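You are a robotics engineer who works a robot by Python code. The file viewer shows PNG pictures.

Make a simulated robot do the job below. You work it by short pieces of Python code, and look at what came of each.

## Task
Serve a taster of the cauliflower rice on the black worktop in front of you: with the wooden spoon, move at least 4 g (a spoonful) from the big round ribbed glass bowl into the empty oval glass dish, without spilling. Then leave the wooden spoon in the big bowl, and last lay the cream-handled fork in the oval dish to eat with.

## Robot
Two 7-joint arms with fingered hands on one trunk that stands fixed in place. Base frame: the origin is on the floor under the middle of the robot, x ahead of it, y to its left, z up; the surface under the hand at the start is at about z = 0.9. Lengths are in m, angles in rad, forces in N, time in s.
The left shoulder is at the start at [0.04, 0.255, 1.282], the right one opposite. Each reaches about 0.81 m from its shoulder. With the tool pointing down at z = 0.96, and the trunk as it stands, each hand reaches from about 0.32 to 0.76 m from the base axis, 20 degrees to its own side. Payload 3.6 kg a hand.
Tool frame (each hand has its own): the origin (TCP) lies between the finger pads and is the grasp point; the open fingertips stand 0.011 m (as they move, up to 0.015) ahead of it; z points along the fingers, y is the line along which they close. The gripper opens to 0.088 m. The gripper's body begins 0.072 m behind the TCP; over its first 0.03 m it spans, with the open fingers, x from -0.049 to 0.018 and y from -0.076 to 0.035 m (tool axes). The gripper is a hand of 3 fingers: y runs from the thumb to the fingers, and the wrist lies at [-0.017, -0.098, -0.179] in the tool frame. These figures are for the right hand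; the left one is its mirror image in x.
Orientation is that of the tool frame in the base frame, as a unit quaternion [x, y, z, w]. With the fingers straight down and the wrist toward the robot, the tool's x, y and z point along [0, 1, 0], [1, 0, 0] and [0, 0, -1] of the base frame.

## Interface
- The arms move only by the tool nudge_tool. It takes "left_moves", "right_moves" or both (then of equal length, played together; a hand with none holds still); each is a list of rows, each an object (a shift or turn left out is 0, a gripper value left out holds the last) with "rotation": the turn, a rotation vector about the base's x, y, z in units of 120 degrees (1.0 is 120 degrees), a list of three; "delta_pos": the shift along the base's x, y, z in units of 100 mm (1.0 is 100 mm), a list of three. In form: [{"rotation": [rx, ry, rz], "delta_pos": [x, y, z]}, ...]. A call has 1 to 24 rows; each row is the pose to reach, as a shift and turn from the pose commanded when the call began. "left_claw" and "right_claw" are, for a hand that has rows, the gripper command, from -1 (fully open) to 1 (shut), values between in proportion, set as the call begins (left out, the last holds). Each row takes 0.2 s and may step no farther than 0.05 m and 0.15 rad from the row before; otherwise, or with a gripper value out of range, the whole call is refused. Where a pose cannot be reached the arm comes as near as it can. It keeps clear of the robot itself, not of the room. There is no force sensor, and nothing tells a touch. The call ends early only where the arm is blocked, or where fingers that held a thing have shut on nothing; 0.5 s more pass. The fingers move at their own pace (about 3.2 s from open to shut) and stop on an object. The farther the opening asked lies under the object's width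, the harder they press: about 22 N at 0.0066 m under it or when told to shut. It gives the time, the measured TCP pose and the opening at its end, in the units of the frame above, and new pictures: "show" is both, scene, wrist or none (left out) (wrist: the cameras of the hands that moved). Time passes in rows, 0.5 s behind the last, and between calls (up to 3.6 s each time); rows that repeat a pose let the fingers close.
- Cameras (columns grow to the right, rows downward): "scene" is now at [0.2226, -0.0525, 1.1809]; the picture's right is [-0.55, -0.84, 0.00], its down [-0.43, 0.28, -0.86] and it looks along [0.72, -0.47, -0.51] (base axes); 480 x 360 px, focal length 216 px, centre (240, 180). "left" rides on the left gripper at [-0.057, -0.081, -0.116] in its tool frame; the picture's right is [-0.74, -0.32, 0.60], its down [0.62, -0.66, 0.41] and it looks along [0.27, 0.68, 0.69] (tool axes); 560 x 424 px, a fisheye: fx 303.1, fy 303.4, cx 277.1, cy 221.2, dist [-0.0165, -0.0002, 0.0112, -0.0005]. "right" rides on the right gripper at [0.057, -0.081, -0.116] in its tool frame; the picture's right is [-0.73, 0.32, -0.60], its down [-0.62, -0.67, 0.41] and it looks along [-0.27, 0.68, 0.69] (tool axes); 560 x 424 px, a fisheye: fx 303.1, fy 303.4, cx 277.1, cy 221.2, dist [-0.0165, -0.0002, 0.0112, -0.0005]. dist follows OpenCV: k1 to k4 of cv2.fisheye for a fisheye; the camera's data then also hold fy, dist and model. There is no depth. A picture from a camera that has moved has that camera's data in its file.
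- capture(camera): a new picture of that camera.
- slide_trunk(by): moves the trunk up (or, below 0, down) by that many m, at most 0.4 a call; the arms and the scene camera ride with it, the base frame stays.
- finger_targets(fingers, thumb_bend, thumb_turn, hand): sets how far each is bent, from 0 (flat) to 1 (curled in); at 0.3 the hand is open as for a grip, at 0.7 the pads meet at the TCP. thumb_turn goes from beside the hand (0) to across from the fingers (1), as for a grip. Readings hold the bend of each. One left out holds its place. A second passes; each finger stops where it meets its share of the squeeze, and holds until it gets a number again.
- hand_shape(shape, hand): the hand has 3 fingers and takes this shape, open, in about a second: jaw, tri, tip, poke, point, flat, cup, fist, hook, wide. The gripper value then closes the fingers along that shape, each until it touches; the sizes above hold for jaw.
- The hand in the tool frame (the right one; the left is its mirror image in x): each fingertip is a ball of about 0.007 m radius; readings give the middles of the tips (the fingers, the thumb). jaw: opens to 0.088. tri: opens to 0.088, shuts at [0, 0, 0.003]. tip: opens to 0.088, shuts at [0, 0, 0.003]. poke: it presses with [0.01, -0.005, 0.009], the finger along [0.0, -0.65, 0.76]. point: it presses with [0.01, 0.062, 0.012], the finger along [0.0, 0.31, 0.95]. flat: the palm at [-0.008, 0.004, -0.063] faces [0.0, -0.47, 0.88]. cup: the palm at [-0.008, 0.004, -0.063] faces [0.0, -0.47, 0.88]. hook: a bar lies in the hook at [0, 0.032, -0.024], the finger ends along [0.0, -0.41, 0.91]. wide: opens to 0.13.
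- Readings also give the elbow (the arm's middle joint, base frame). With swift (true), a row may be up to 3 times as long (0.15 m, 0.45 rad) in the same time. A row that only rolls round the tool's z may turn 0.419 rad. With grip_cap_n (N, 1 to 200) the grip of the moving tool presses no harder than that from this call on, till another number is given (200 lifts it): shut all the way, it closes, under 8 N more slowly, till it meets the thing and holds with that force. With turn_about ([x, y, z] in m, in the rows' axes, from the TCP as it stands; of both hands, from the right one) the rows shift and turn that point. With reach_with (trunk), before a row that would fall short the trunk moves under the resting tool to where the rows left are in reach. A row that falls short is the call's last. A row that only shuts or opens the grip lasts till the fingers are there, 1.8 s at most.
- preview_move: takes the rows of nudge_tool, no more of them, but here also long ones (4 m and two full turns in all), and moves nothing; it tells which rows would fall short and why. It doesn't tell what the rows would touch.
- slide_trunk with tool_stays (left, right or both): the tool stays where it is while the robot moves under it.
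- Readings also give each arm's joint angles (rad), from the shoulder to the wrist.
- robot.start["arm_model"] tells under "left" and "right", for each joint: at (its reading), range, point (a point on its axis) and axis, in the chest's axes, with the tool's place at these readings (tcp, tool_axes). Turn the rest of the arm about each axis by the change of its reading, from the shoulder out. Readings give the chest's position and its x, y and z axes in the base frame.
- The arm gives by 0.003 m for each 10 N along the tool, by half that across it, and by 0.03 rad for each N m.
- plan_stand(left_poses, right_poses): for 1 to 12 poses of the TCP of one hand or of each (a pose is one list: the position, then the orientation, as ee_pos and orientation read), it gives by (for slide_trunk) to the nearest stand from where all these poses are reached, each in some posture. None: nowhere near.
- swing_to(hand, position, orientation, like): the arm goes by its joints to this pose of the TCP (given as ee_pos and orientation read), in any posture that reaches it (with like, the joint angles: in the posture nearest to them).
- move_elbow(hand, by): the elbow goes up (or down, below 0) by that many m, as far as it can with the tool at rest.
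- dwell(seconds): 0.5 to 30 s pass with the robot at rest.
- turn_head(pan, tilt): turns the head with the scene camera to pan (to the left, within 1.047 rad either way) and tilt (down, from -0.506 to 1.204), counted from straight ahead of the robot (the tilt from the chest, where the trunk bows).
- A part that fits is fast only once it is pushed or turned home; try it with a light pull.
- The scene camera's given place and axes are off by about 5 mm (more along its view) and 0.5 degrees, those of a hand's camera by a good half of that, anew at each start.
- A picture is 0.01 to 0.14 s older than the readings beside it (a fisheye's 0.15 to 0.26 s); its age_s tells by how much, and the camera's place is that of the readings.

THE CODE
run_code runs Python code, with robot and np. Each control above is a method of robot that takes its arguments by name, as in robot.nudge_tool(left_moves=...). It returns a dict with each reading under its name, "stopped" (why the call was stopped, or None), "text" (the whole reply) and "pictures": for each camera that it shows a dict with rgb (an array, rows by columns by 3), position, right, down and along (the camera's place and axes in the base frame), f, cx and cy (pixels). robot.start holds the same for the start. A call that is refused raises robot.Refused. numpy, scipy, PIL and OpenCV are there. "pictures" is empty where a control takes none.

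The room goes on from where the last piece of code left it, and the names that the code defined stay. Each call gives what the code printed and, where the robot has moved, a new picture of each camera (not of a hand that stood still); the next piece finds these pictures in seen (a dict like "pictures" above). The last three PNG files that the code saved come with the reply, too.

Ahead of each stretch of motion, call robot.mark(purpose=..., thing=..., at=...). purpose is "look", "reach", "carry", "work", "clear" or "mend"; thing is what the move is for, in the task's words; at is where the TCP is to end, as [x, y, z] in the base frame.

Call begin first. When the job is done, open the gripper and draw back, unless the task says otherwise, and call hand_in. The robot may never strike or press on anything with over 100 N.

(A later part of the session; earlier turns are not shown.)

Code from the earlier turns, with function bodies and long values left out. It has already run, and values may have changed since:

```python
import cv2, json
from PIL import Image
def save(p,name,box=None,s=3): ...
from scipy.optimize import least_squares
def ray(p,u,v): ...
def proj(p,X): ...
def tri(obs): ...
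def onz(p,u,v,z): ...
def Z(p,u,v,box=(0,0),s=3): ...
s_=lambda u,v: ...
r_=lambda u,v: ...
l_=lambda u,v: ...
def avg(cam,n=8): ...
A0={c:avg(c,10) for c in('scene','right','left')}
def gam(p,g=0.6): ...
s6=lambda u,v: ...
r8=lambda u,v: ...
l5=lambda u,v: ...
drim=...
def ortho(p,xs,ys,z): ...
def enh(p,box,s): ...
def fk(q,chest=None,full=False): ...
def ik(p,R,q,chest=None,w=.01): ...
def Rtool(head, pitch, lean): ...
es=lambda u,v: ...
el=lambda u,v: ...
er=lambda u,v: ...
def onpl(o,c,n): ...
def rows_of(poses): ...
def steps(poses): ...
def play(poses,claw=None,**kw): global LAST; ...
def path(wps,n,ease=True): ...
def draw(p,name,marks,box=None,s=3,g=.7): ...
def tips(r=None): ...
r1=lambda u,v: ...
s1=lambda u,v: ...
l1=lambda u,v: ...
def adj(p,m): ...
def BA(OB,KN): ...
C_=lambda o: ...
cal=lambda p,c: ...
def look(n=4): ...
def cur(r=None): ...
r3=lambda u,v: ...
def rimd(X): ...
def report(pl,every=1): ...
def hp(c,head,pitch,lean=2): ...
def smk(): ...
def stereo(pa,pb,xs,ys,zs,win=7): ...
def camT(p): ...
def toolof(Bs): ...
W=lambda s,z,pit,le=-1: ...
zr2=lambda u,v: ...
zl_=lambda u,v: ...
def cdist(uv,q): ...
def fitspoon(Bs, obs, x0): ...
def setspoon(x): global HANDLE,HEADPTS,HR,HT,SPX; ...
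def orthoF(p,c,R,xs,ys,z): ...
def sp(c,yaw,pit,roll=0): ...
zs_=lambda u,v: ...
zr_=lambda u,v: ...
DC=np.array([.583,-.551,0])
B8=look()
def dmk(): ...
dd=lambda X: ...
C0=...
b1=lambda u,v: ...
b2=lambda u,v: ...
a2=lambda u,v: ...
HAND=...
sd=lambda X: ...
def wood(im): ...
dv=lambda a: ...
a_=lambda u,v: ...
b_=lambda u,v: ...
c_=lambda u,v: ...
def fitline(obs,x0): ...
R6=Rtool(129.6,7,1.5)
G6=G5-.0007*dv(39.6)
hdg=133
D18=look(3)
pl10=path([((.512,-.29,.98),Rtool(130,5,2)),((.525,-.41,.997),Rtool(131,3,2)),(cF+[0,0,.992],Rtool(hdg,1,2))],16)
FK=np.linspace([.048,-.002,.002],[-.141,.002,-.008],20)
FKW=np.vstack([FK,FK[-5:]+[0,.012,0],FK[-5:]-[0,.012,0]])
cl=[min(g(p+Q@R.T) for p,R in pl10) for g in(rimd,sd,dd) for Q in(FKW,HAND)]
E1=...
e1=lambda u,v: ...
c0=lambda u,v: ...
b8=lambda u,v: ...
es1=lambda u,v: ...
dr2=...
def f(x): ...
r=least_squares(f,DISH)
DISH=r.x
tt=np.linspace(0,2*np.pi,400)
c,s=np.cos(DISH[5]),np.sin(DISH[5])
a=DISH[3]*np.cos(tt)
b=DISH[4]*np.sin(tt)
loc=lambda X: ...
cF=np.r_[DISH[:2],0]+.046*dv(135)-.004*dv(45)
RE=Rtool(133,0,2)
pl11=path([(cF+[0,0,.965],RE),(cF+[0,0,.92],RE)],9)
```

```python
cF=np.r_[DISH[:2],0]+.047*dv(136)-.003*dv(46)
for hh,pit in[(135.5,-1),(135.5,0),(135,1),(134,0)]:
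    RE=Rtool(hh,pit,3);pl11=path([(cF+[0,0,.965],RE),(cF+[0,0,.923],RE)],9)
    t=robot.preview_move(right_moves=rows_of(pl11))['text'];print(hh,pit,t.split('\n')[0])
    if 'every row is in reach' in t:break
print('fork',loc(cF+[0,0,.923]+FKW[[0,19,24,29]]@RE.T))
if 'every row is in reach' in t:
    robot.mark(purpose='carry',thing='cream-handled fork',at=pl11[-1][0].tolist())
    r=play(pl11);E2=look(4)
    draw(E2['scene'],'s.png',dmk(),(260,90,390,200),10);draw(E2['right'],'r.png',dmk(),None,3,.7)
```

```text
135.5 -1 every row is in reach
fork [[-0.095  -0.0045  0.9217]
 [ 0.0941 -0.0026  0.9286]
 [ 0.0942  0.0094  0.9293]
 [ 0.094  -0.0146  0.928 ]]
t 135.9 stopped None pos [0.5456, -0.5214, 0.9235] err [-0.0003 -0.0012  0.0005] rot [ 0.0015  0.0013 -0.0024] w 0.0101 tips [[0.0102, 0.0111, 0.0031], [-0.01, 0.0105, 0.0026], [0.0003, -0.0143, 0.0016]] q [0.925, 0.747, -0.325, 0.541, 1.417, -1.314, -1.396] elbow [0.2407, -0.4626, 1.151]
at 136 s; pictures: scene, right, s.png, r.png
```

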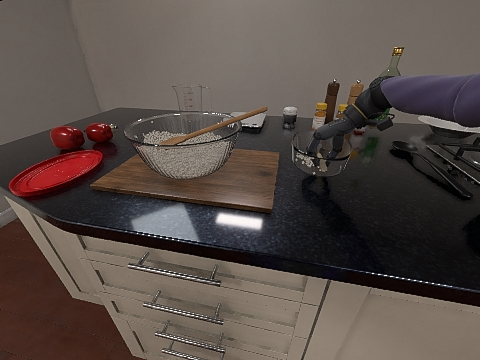

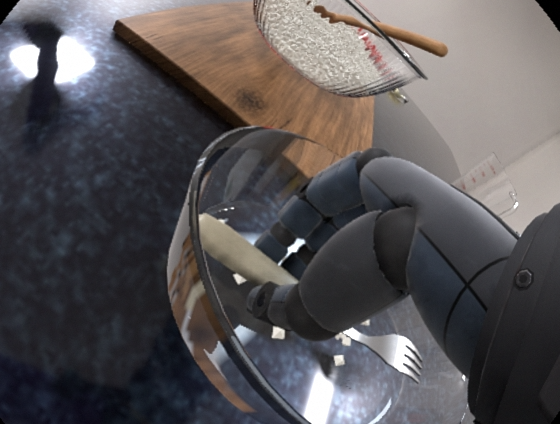

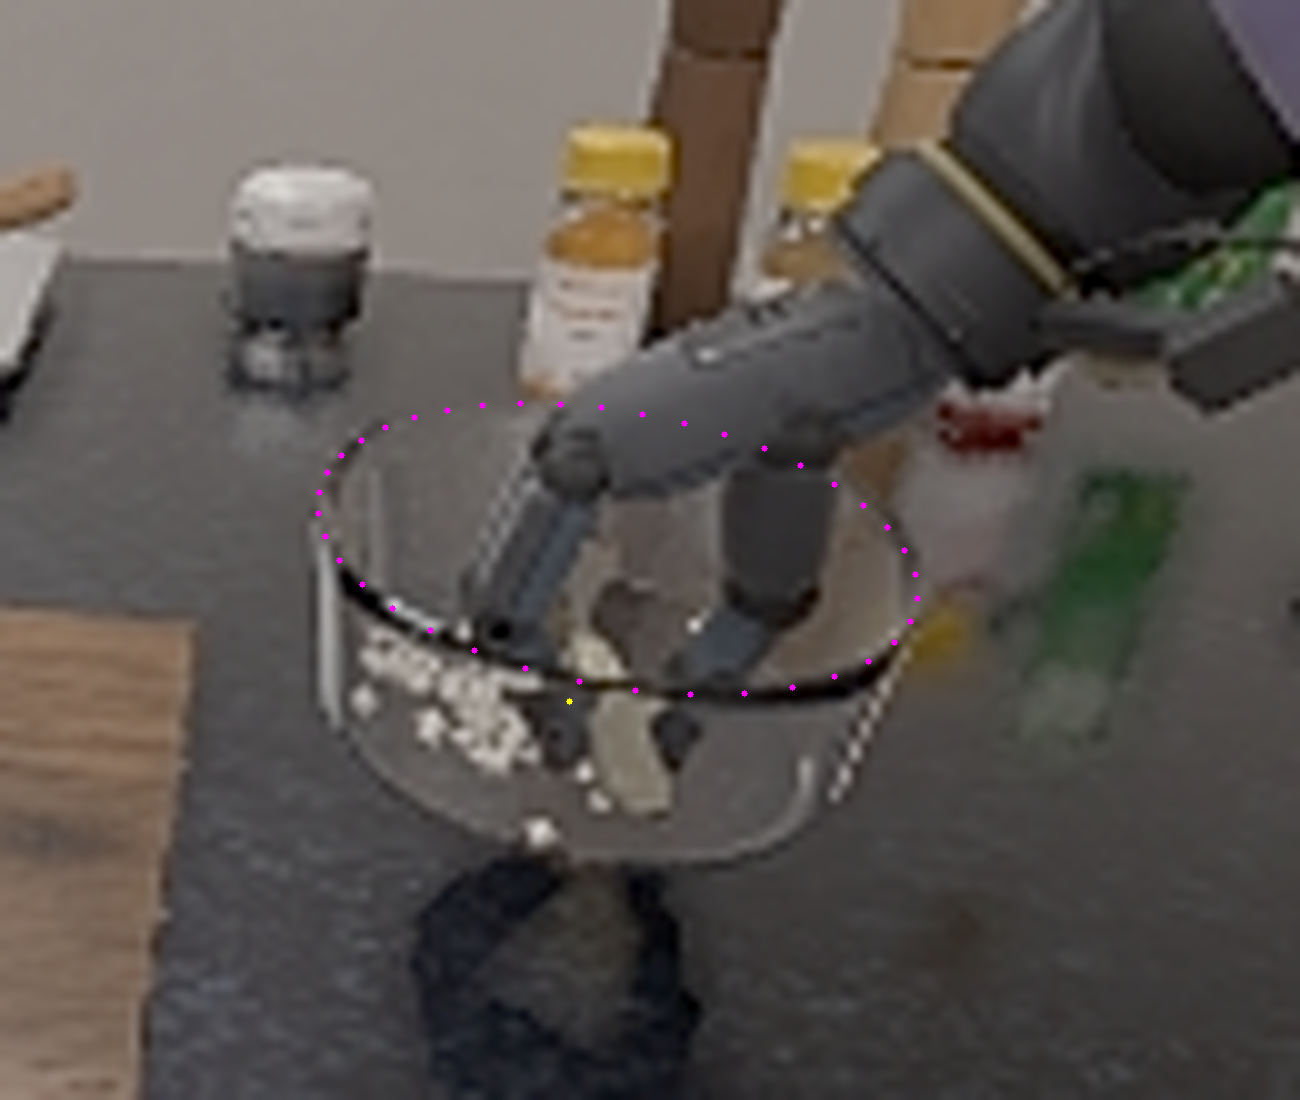

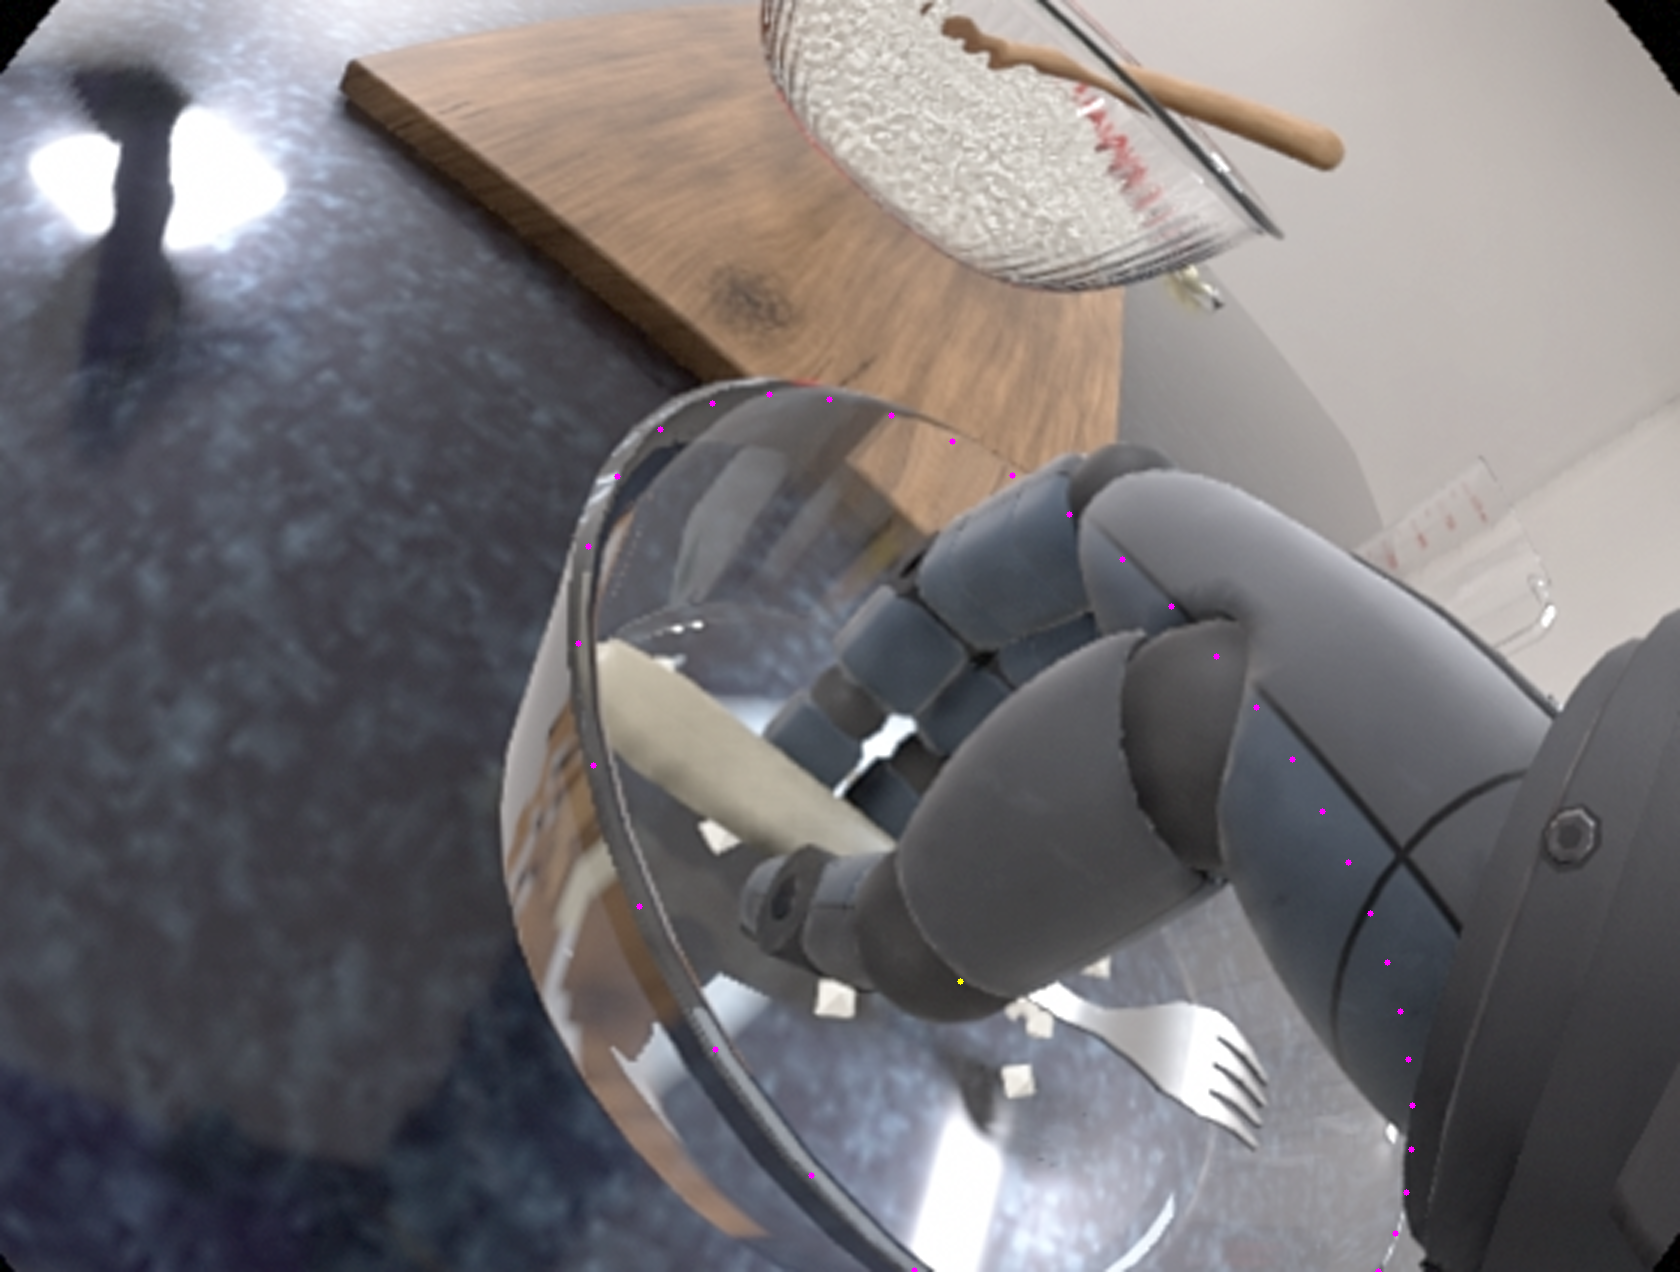

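```python
pe=cF+[0,0,.9205]
robot.mark(purpose='clear',thing='cream-handled fork',at=[.54,-.517,1.0])
r=play([(pe,RE)]*4+[(pe+[0,0,z],RE) for z in(.005,.015,.03,.048)]+[(pe+[-.002,.001,.066],RE),(np.array([.54,-.517,1.003]),Rtool(134,-1,3))],claw=.36)
E3=look(4)
draw(E3['scene'],'s.png',[],(260,90,390,200),10);draw(E3['right'],'r.png',[],None,3,.7)
```

```text
t 139.1 stopped None pos [0.5404, -0.5181, 1.0016] err [ 0.0004 -0.0011 -0.0014] rot [ 0.      0.0026 -0.0004] w 0.0271 tips [[0.0095, 0.0207, 0.0032], [-0.0097, 0.0212, 0.003], [-0.0006, -0.0221, 0.0026]] q [0.869, 0.873, -0.318, 0.878, 1.452, -1.396, -1.122] elbow [0.2093, -0.4893, 1.1609]
at 139 s; pictures: scene, right, s.png, r.png
```

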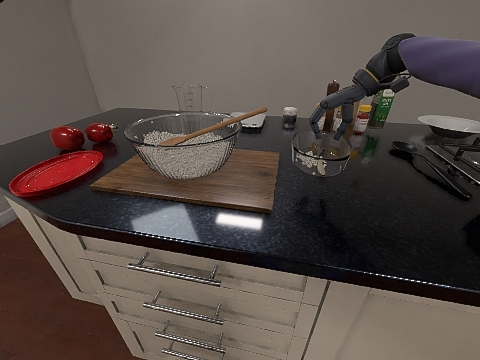

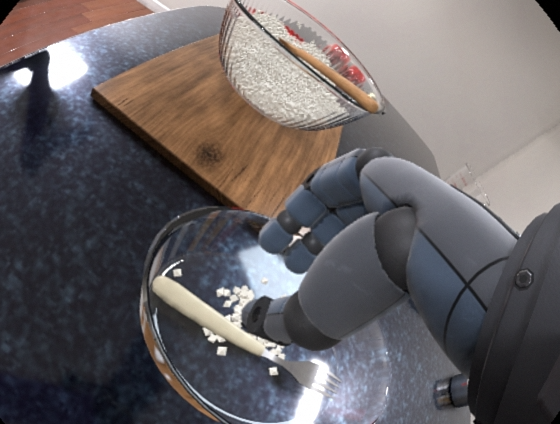

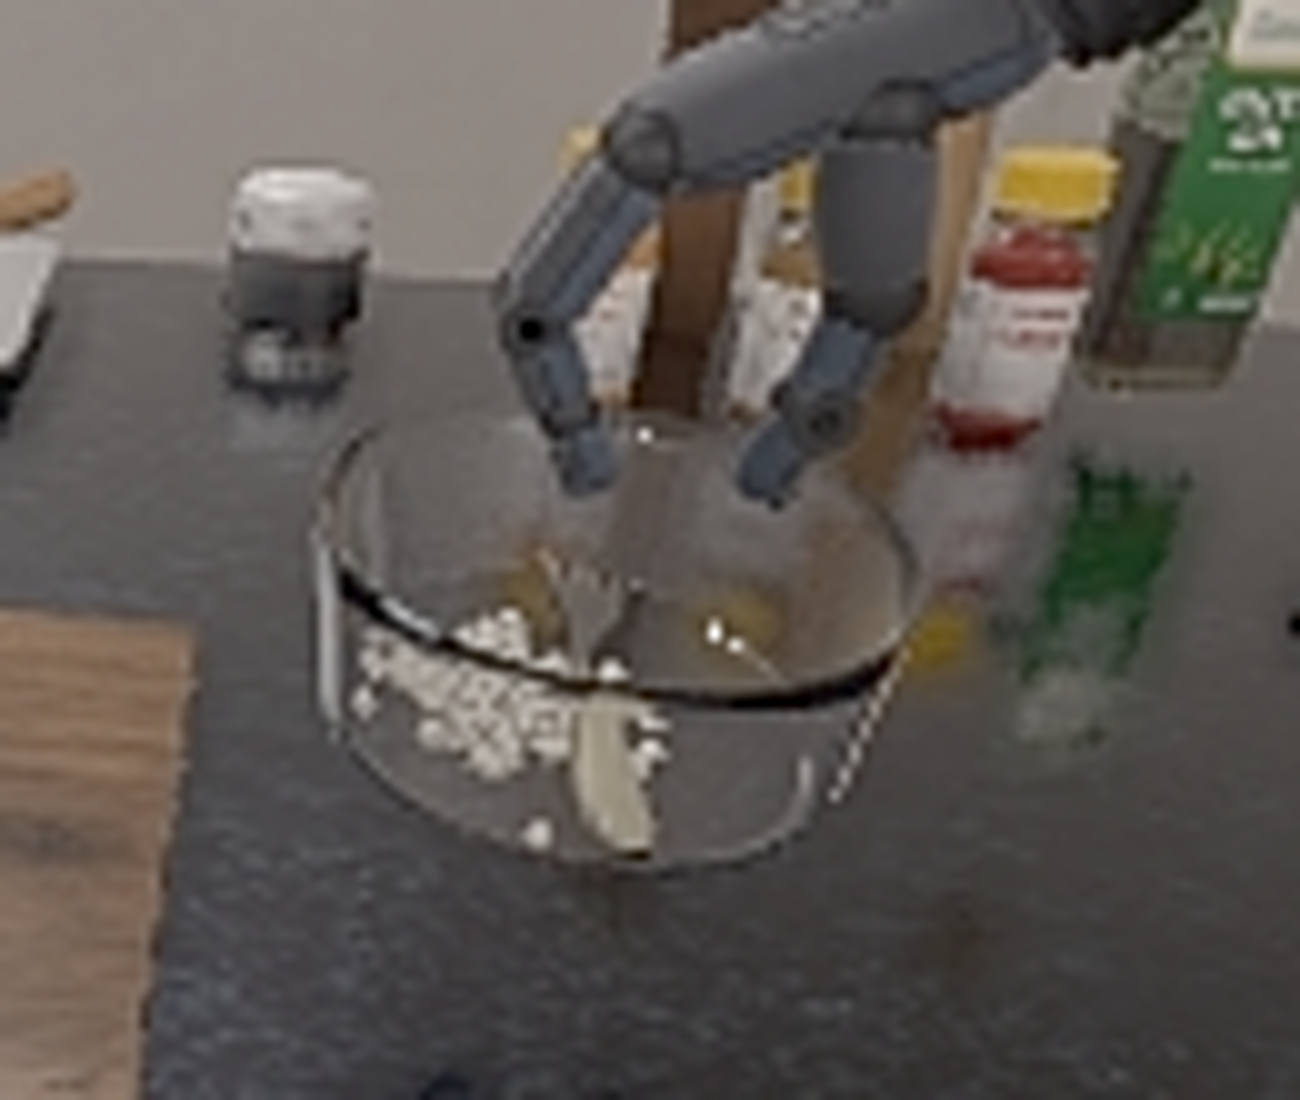

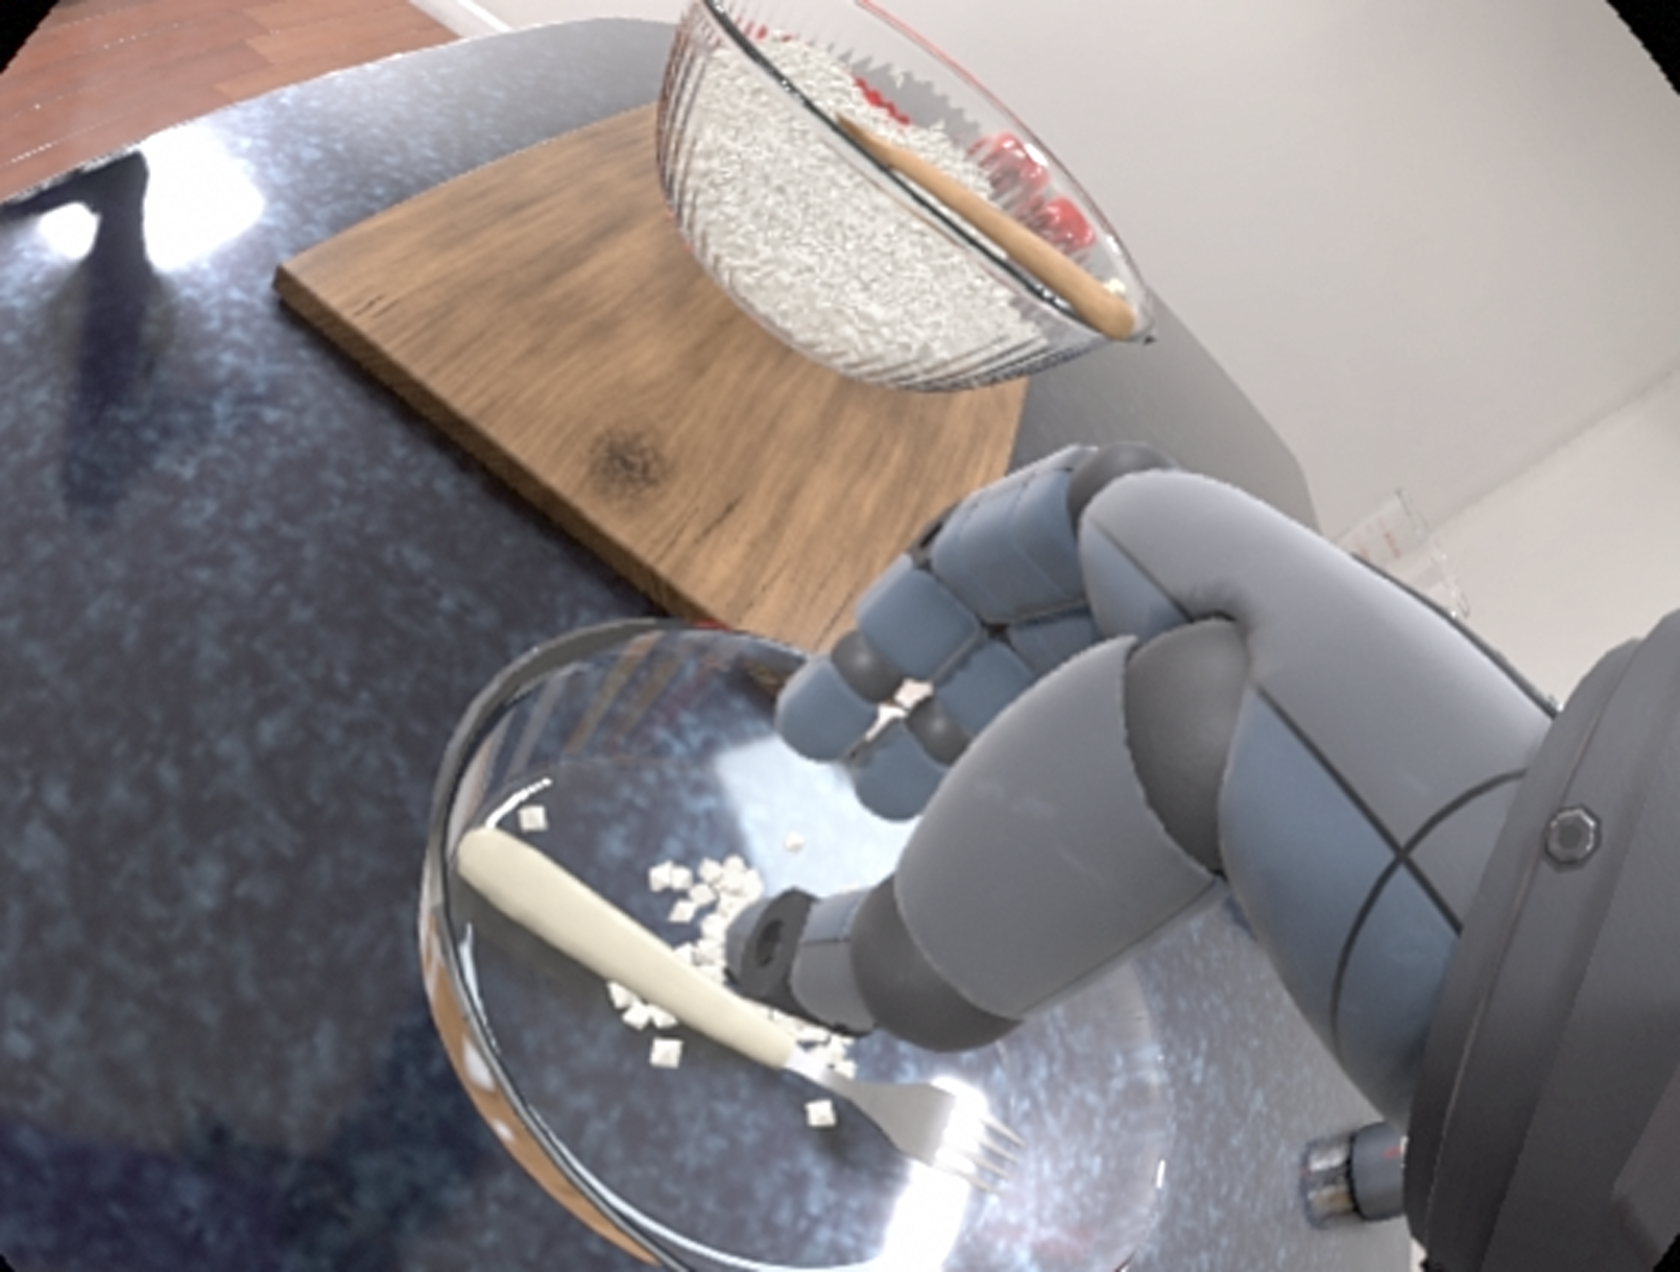

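```python
pf=np.array([.42,-.47,1.15])
robot.mark(purpose='clear',thing='oval dish',at=pf.tolist())
pl12=path([(pf,Rtool(105,0,0))],10);print(steps(pl12))
r=play(pl12,claw=-1,grip_cap_n=200)
E4=look(6)
Image.fromarray(cv2.resize(np.vstack([gam(A0['scene'])[40:300],gam(E4['scene'])[40:300]]),None,fx=3,fy=3,interpolation=cv2.INTER_CUBIC)).save('s.png')
draw(E4['right'],'r.png',[],None,3,.9);draw(E4['left'],'l.png',[],(220,0,560,330),4)
```

```text
(np.float64(0.025648845001676104), 0.06673187273105885)
t 141.8 stopped None pos [0.4209, -0.4704, 1.1507] err [ 0.0009 -0.0004  0.0007] rot [-0.0028 -0.0004 -0.0008] w 0.0855 tips [[0.0101, 0.0516, 0.003], [-0.0104, 0.0514, 0.0027], [-0.0001, -0.0521, 0.0011]] q [0.031, 1.328, 0.384, 1.944, 1.436, -1.344, 0.037] elbow [0.0648, -0.5602, 1.2154]
at 142 s; pictures: scene, right, s.png, r.png, l.png
```

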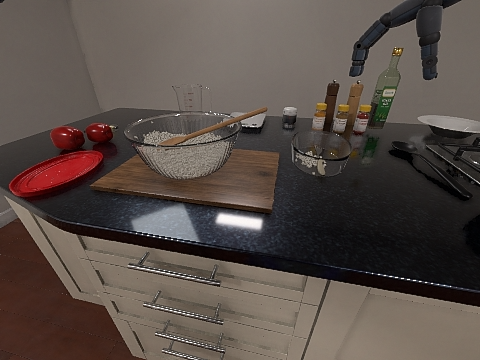

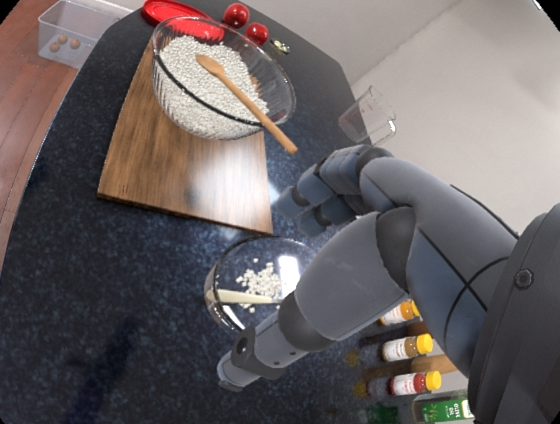

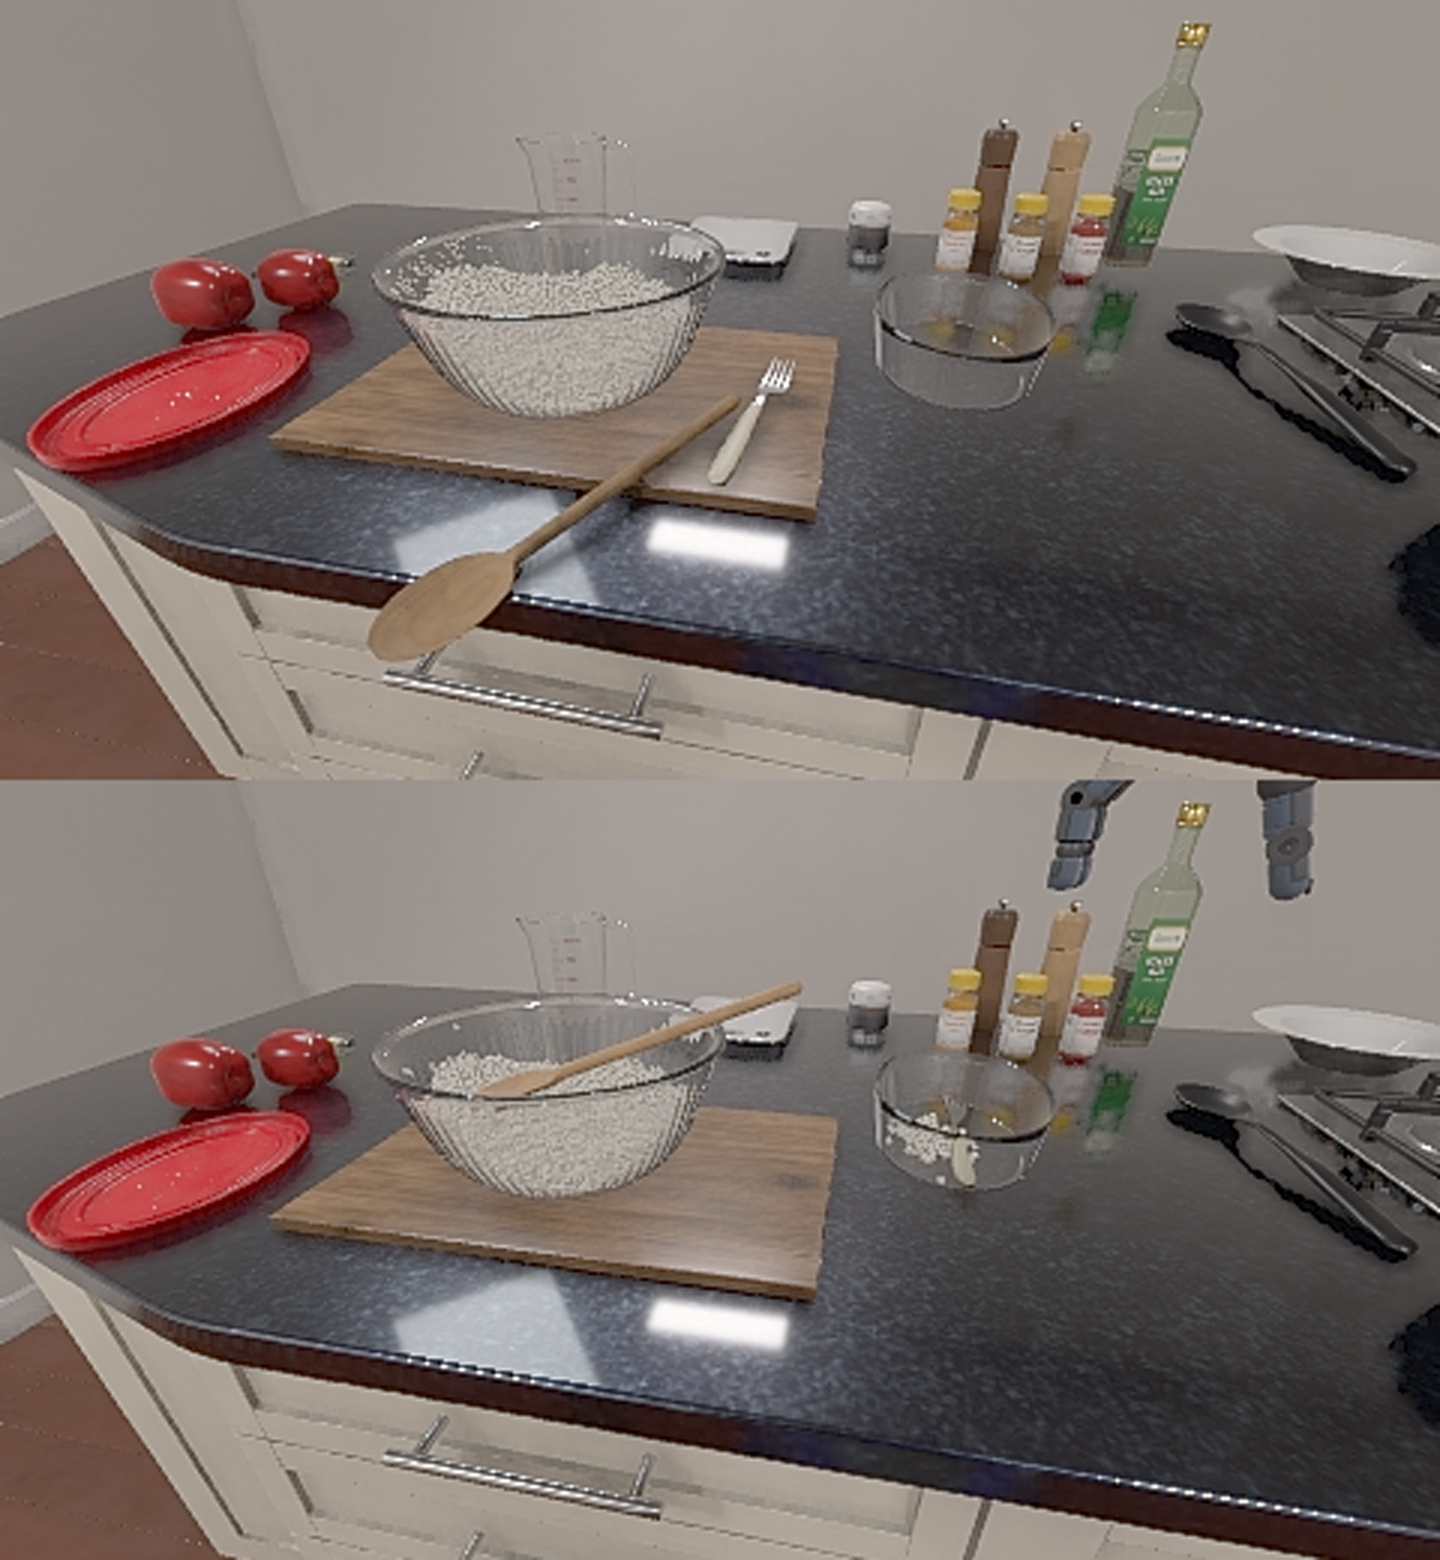

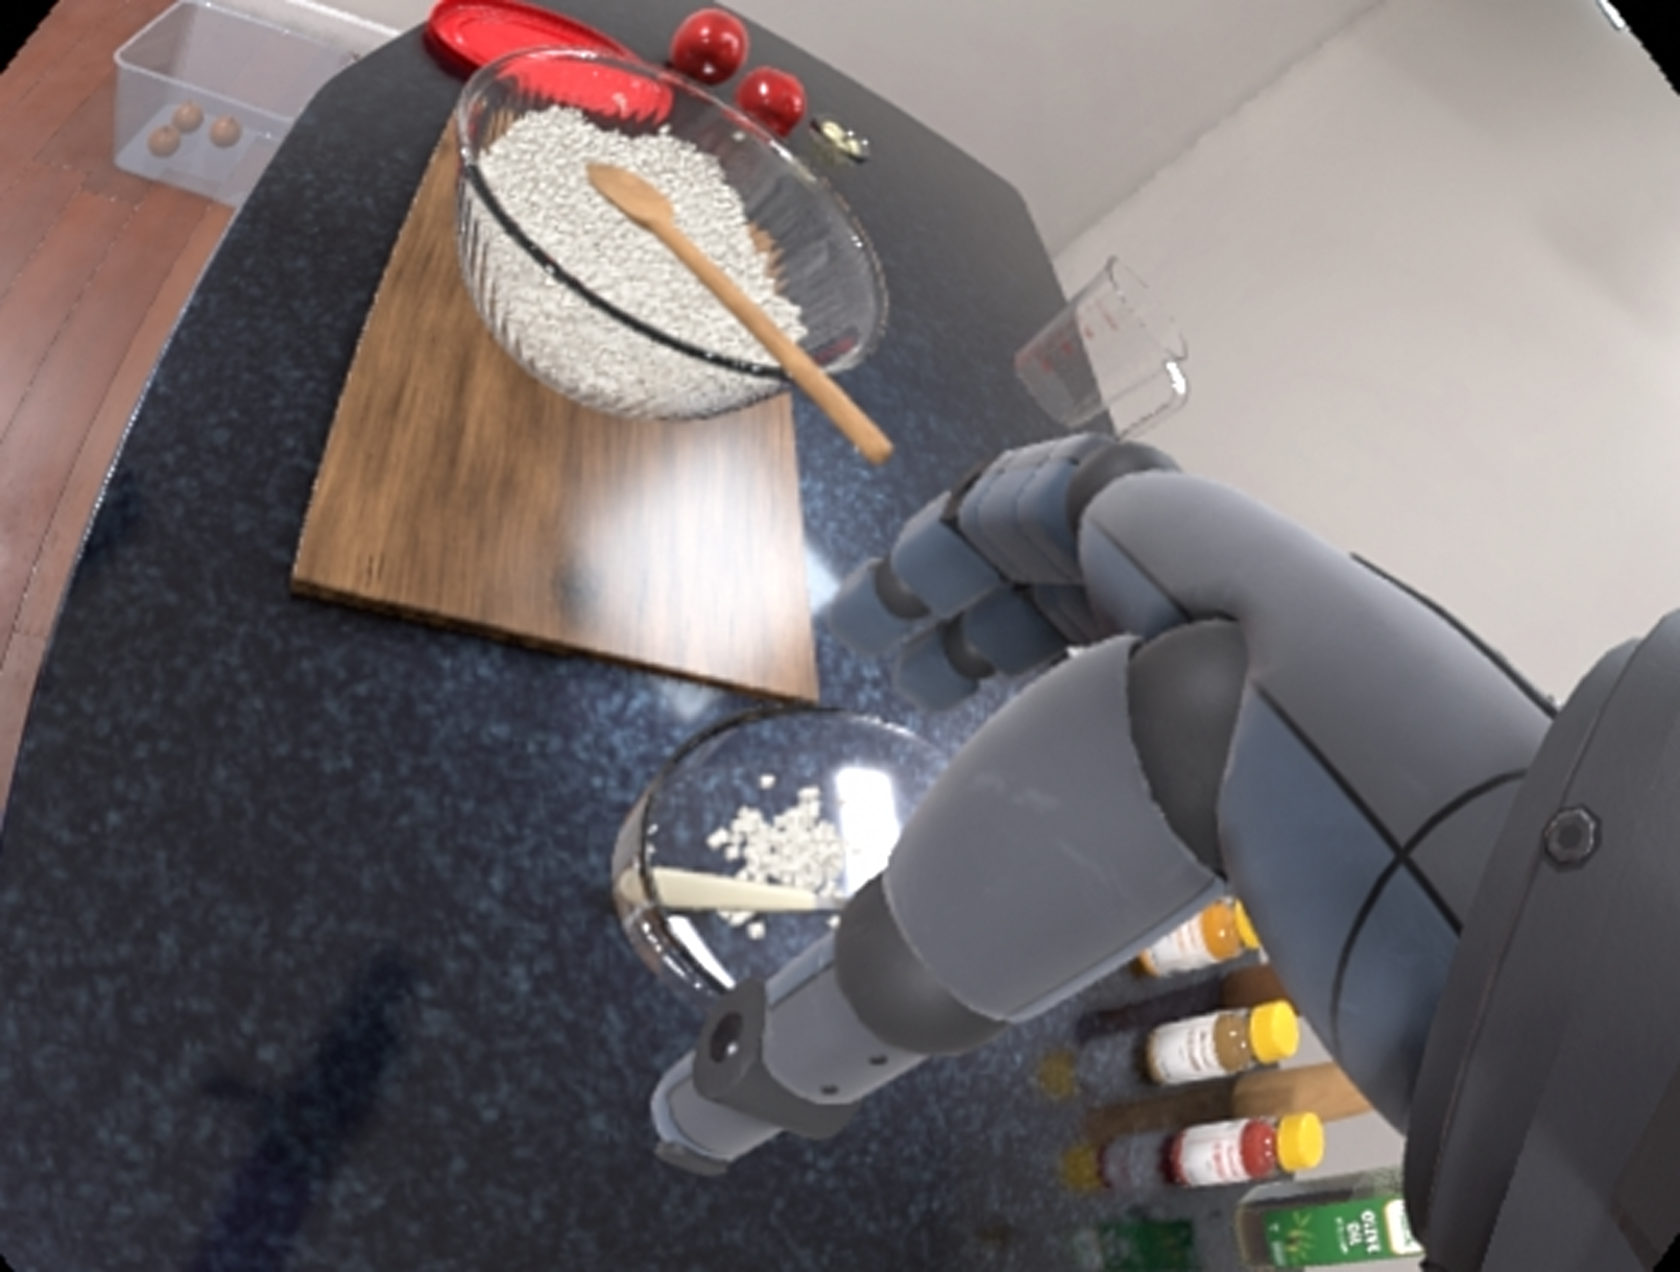

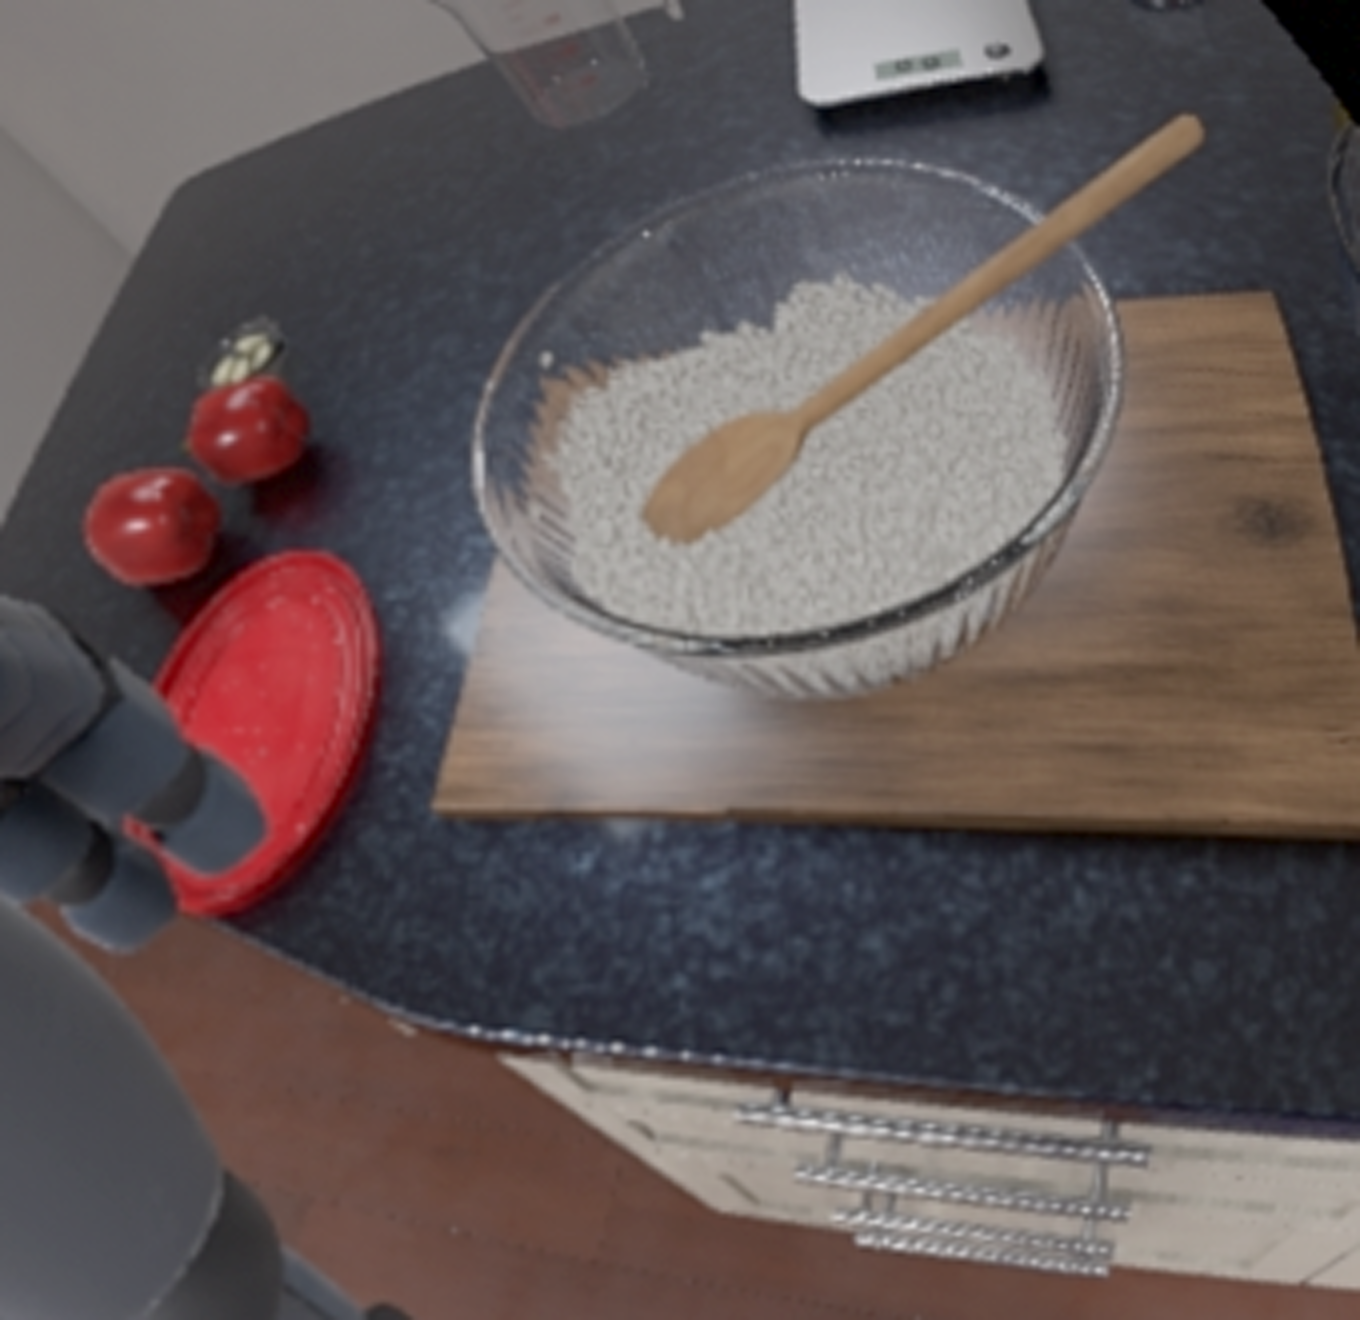

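Request:
hand_in()

```text
Handed in.
```

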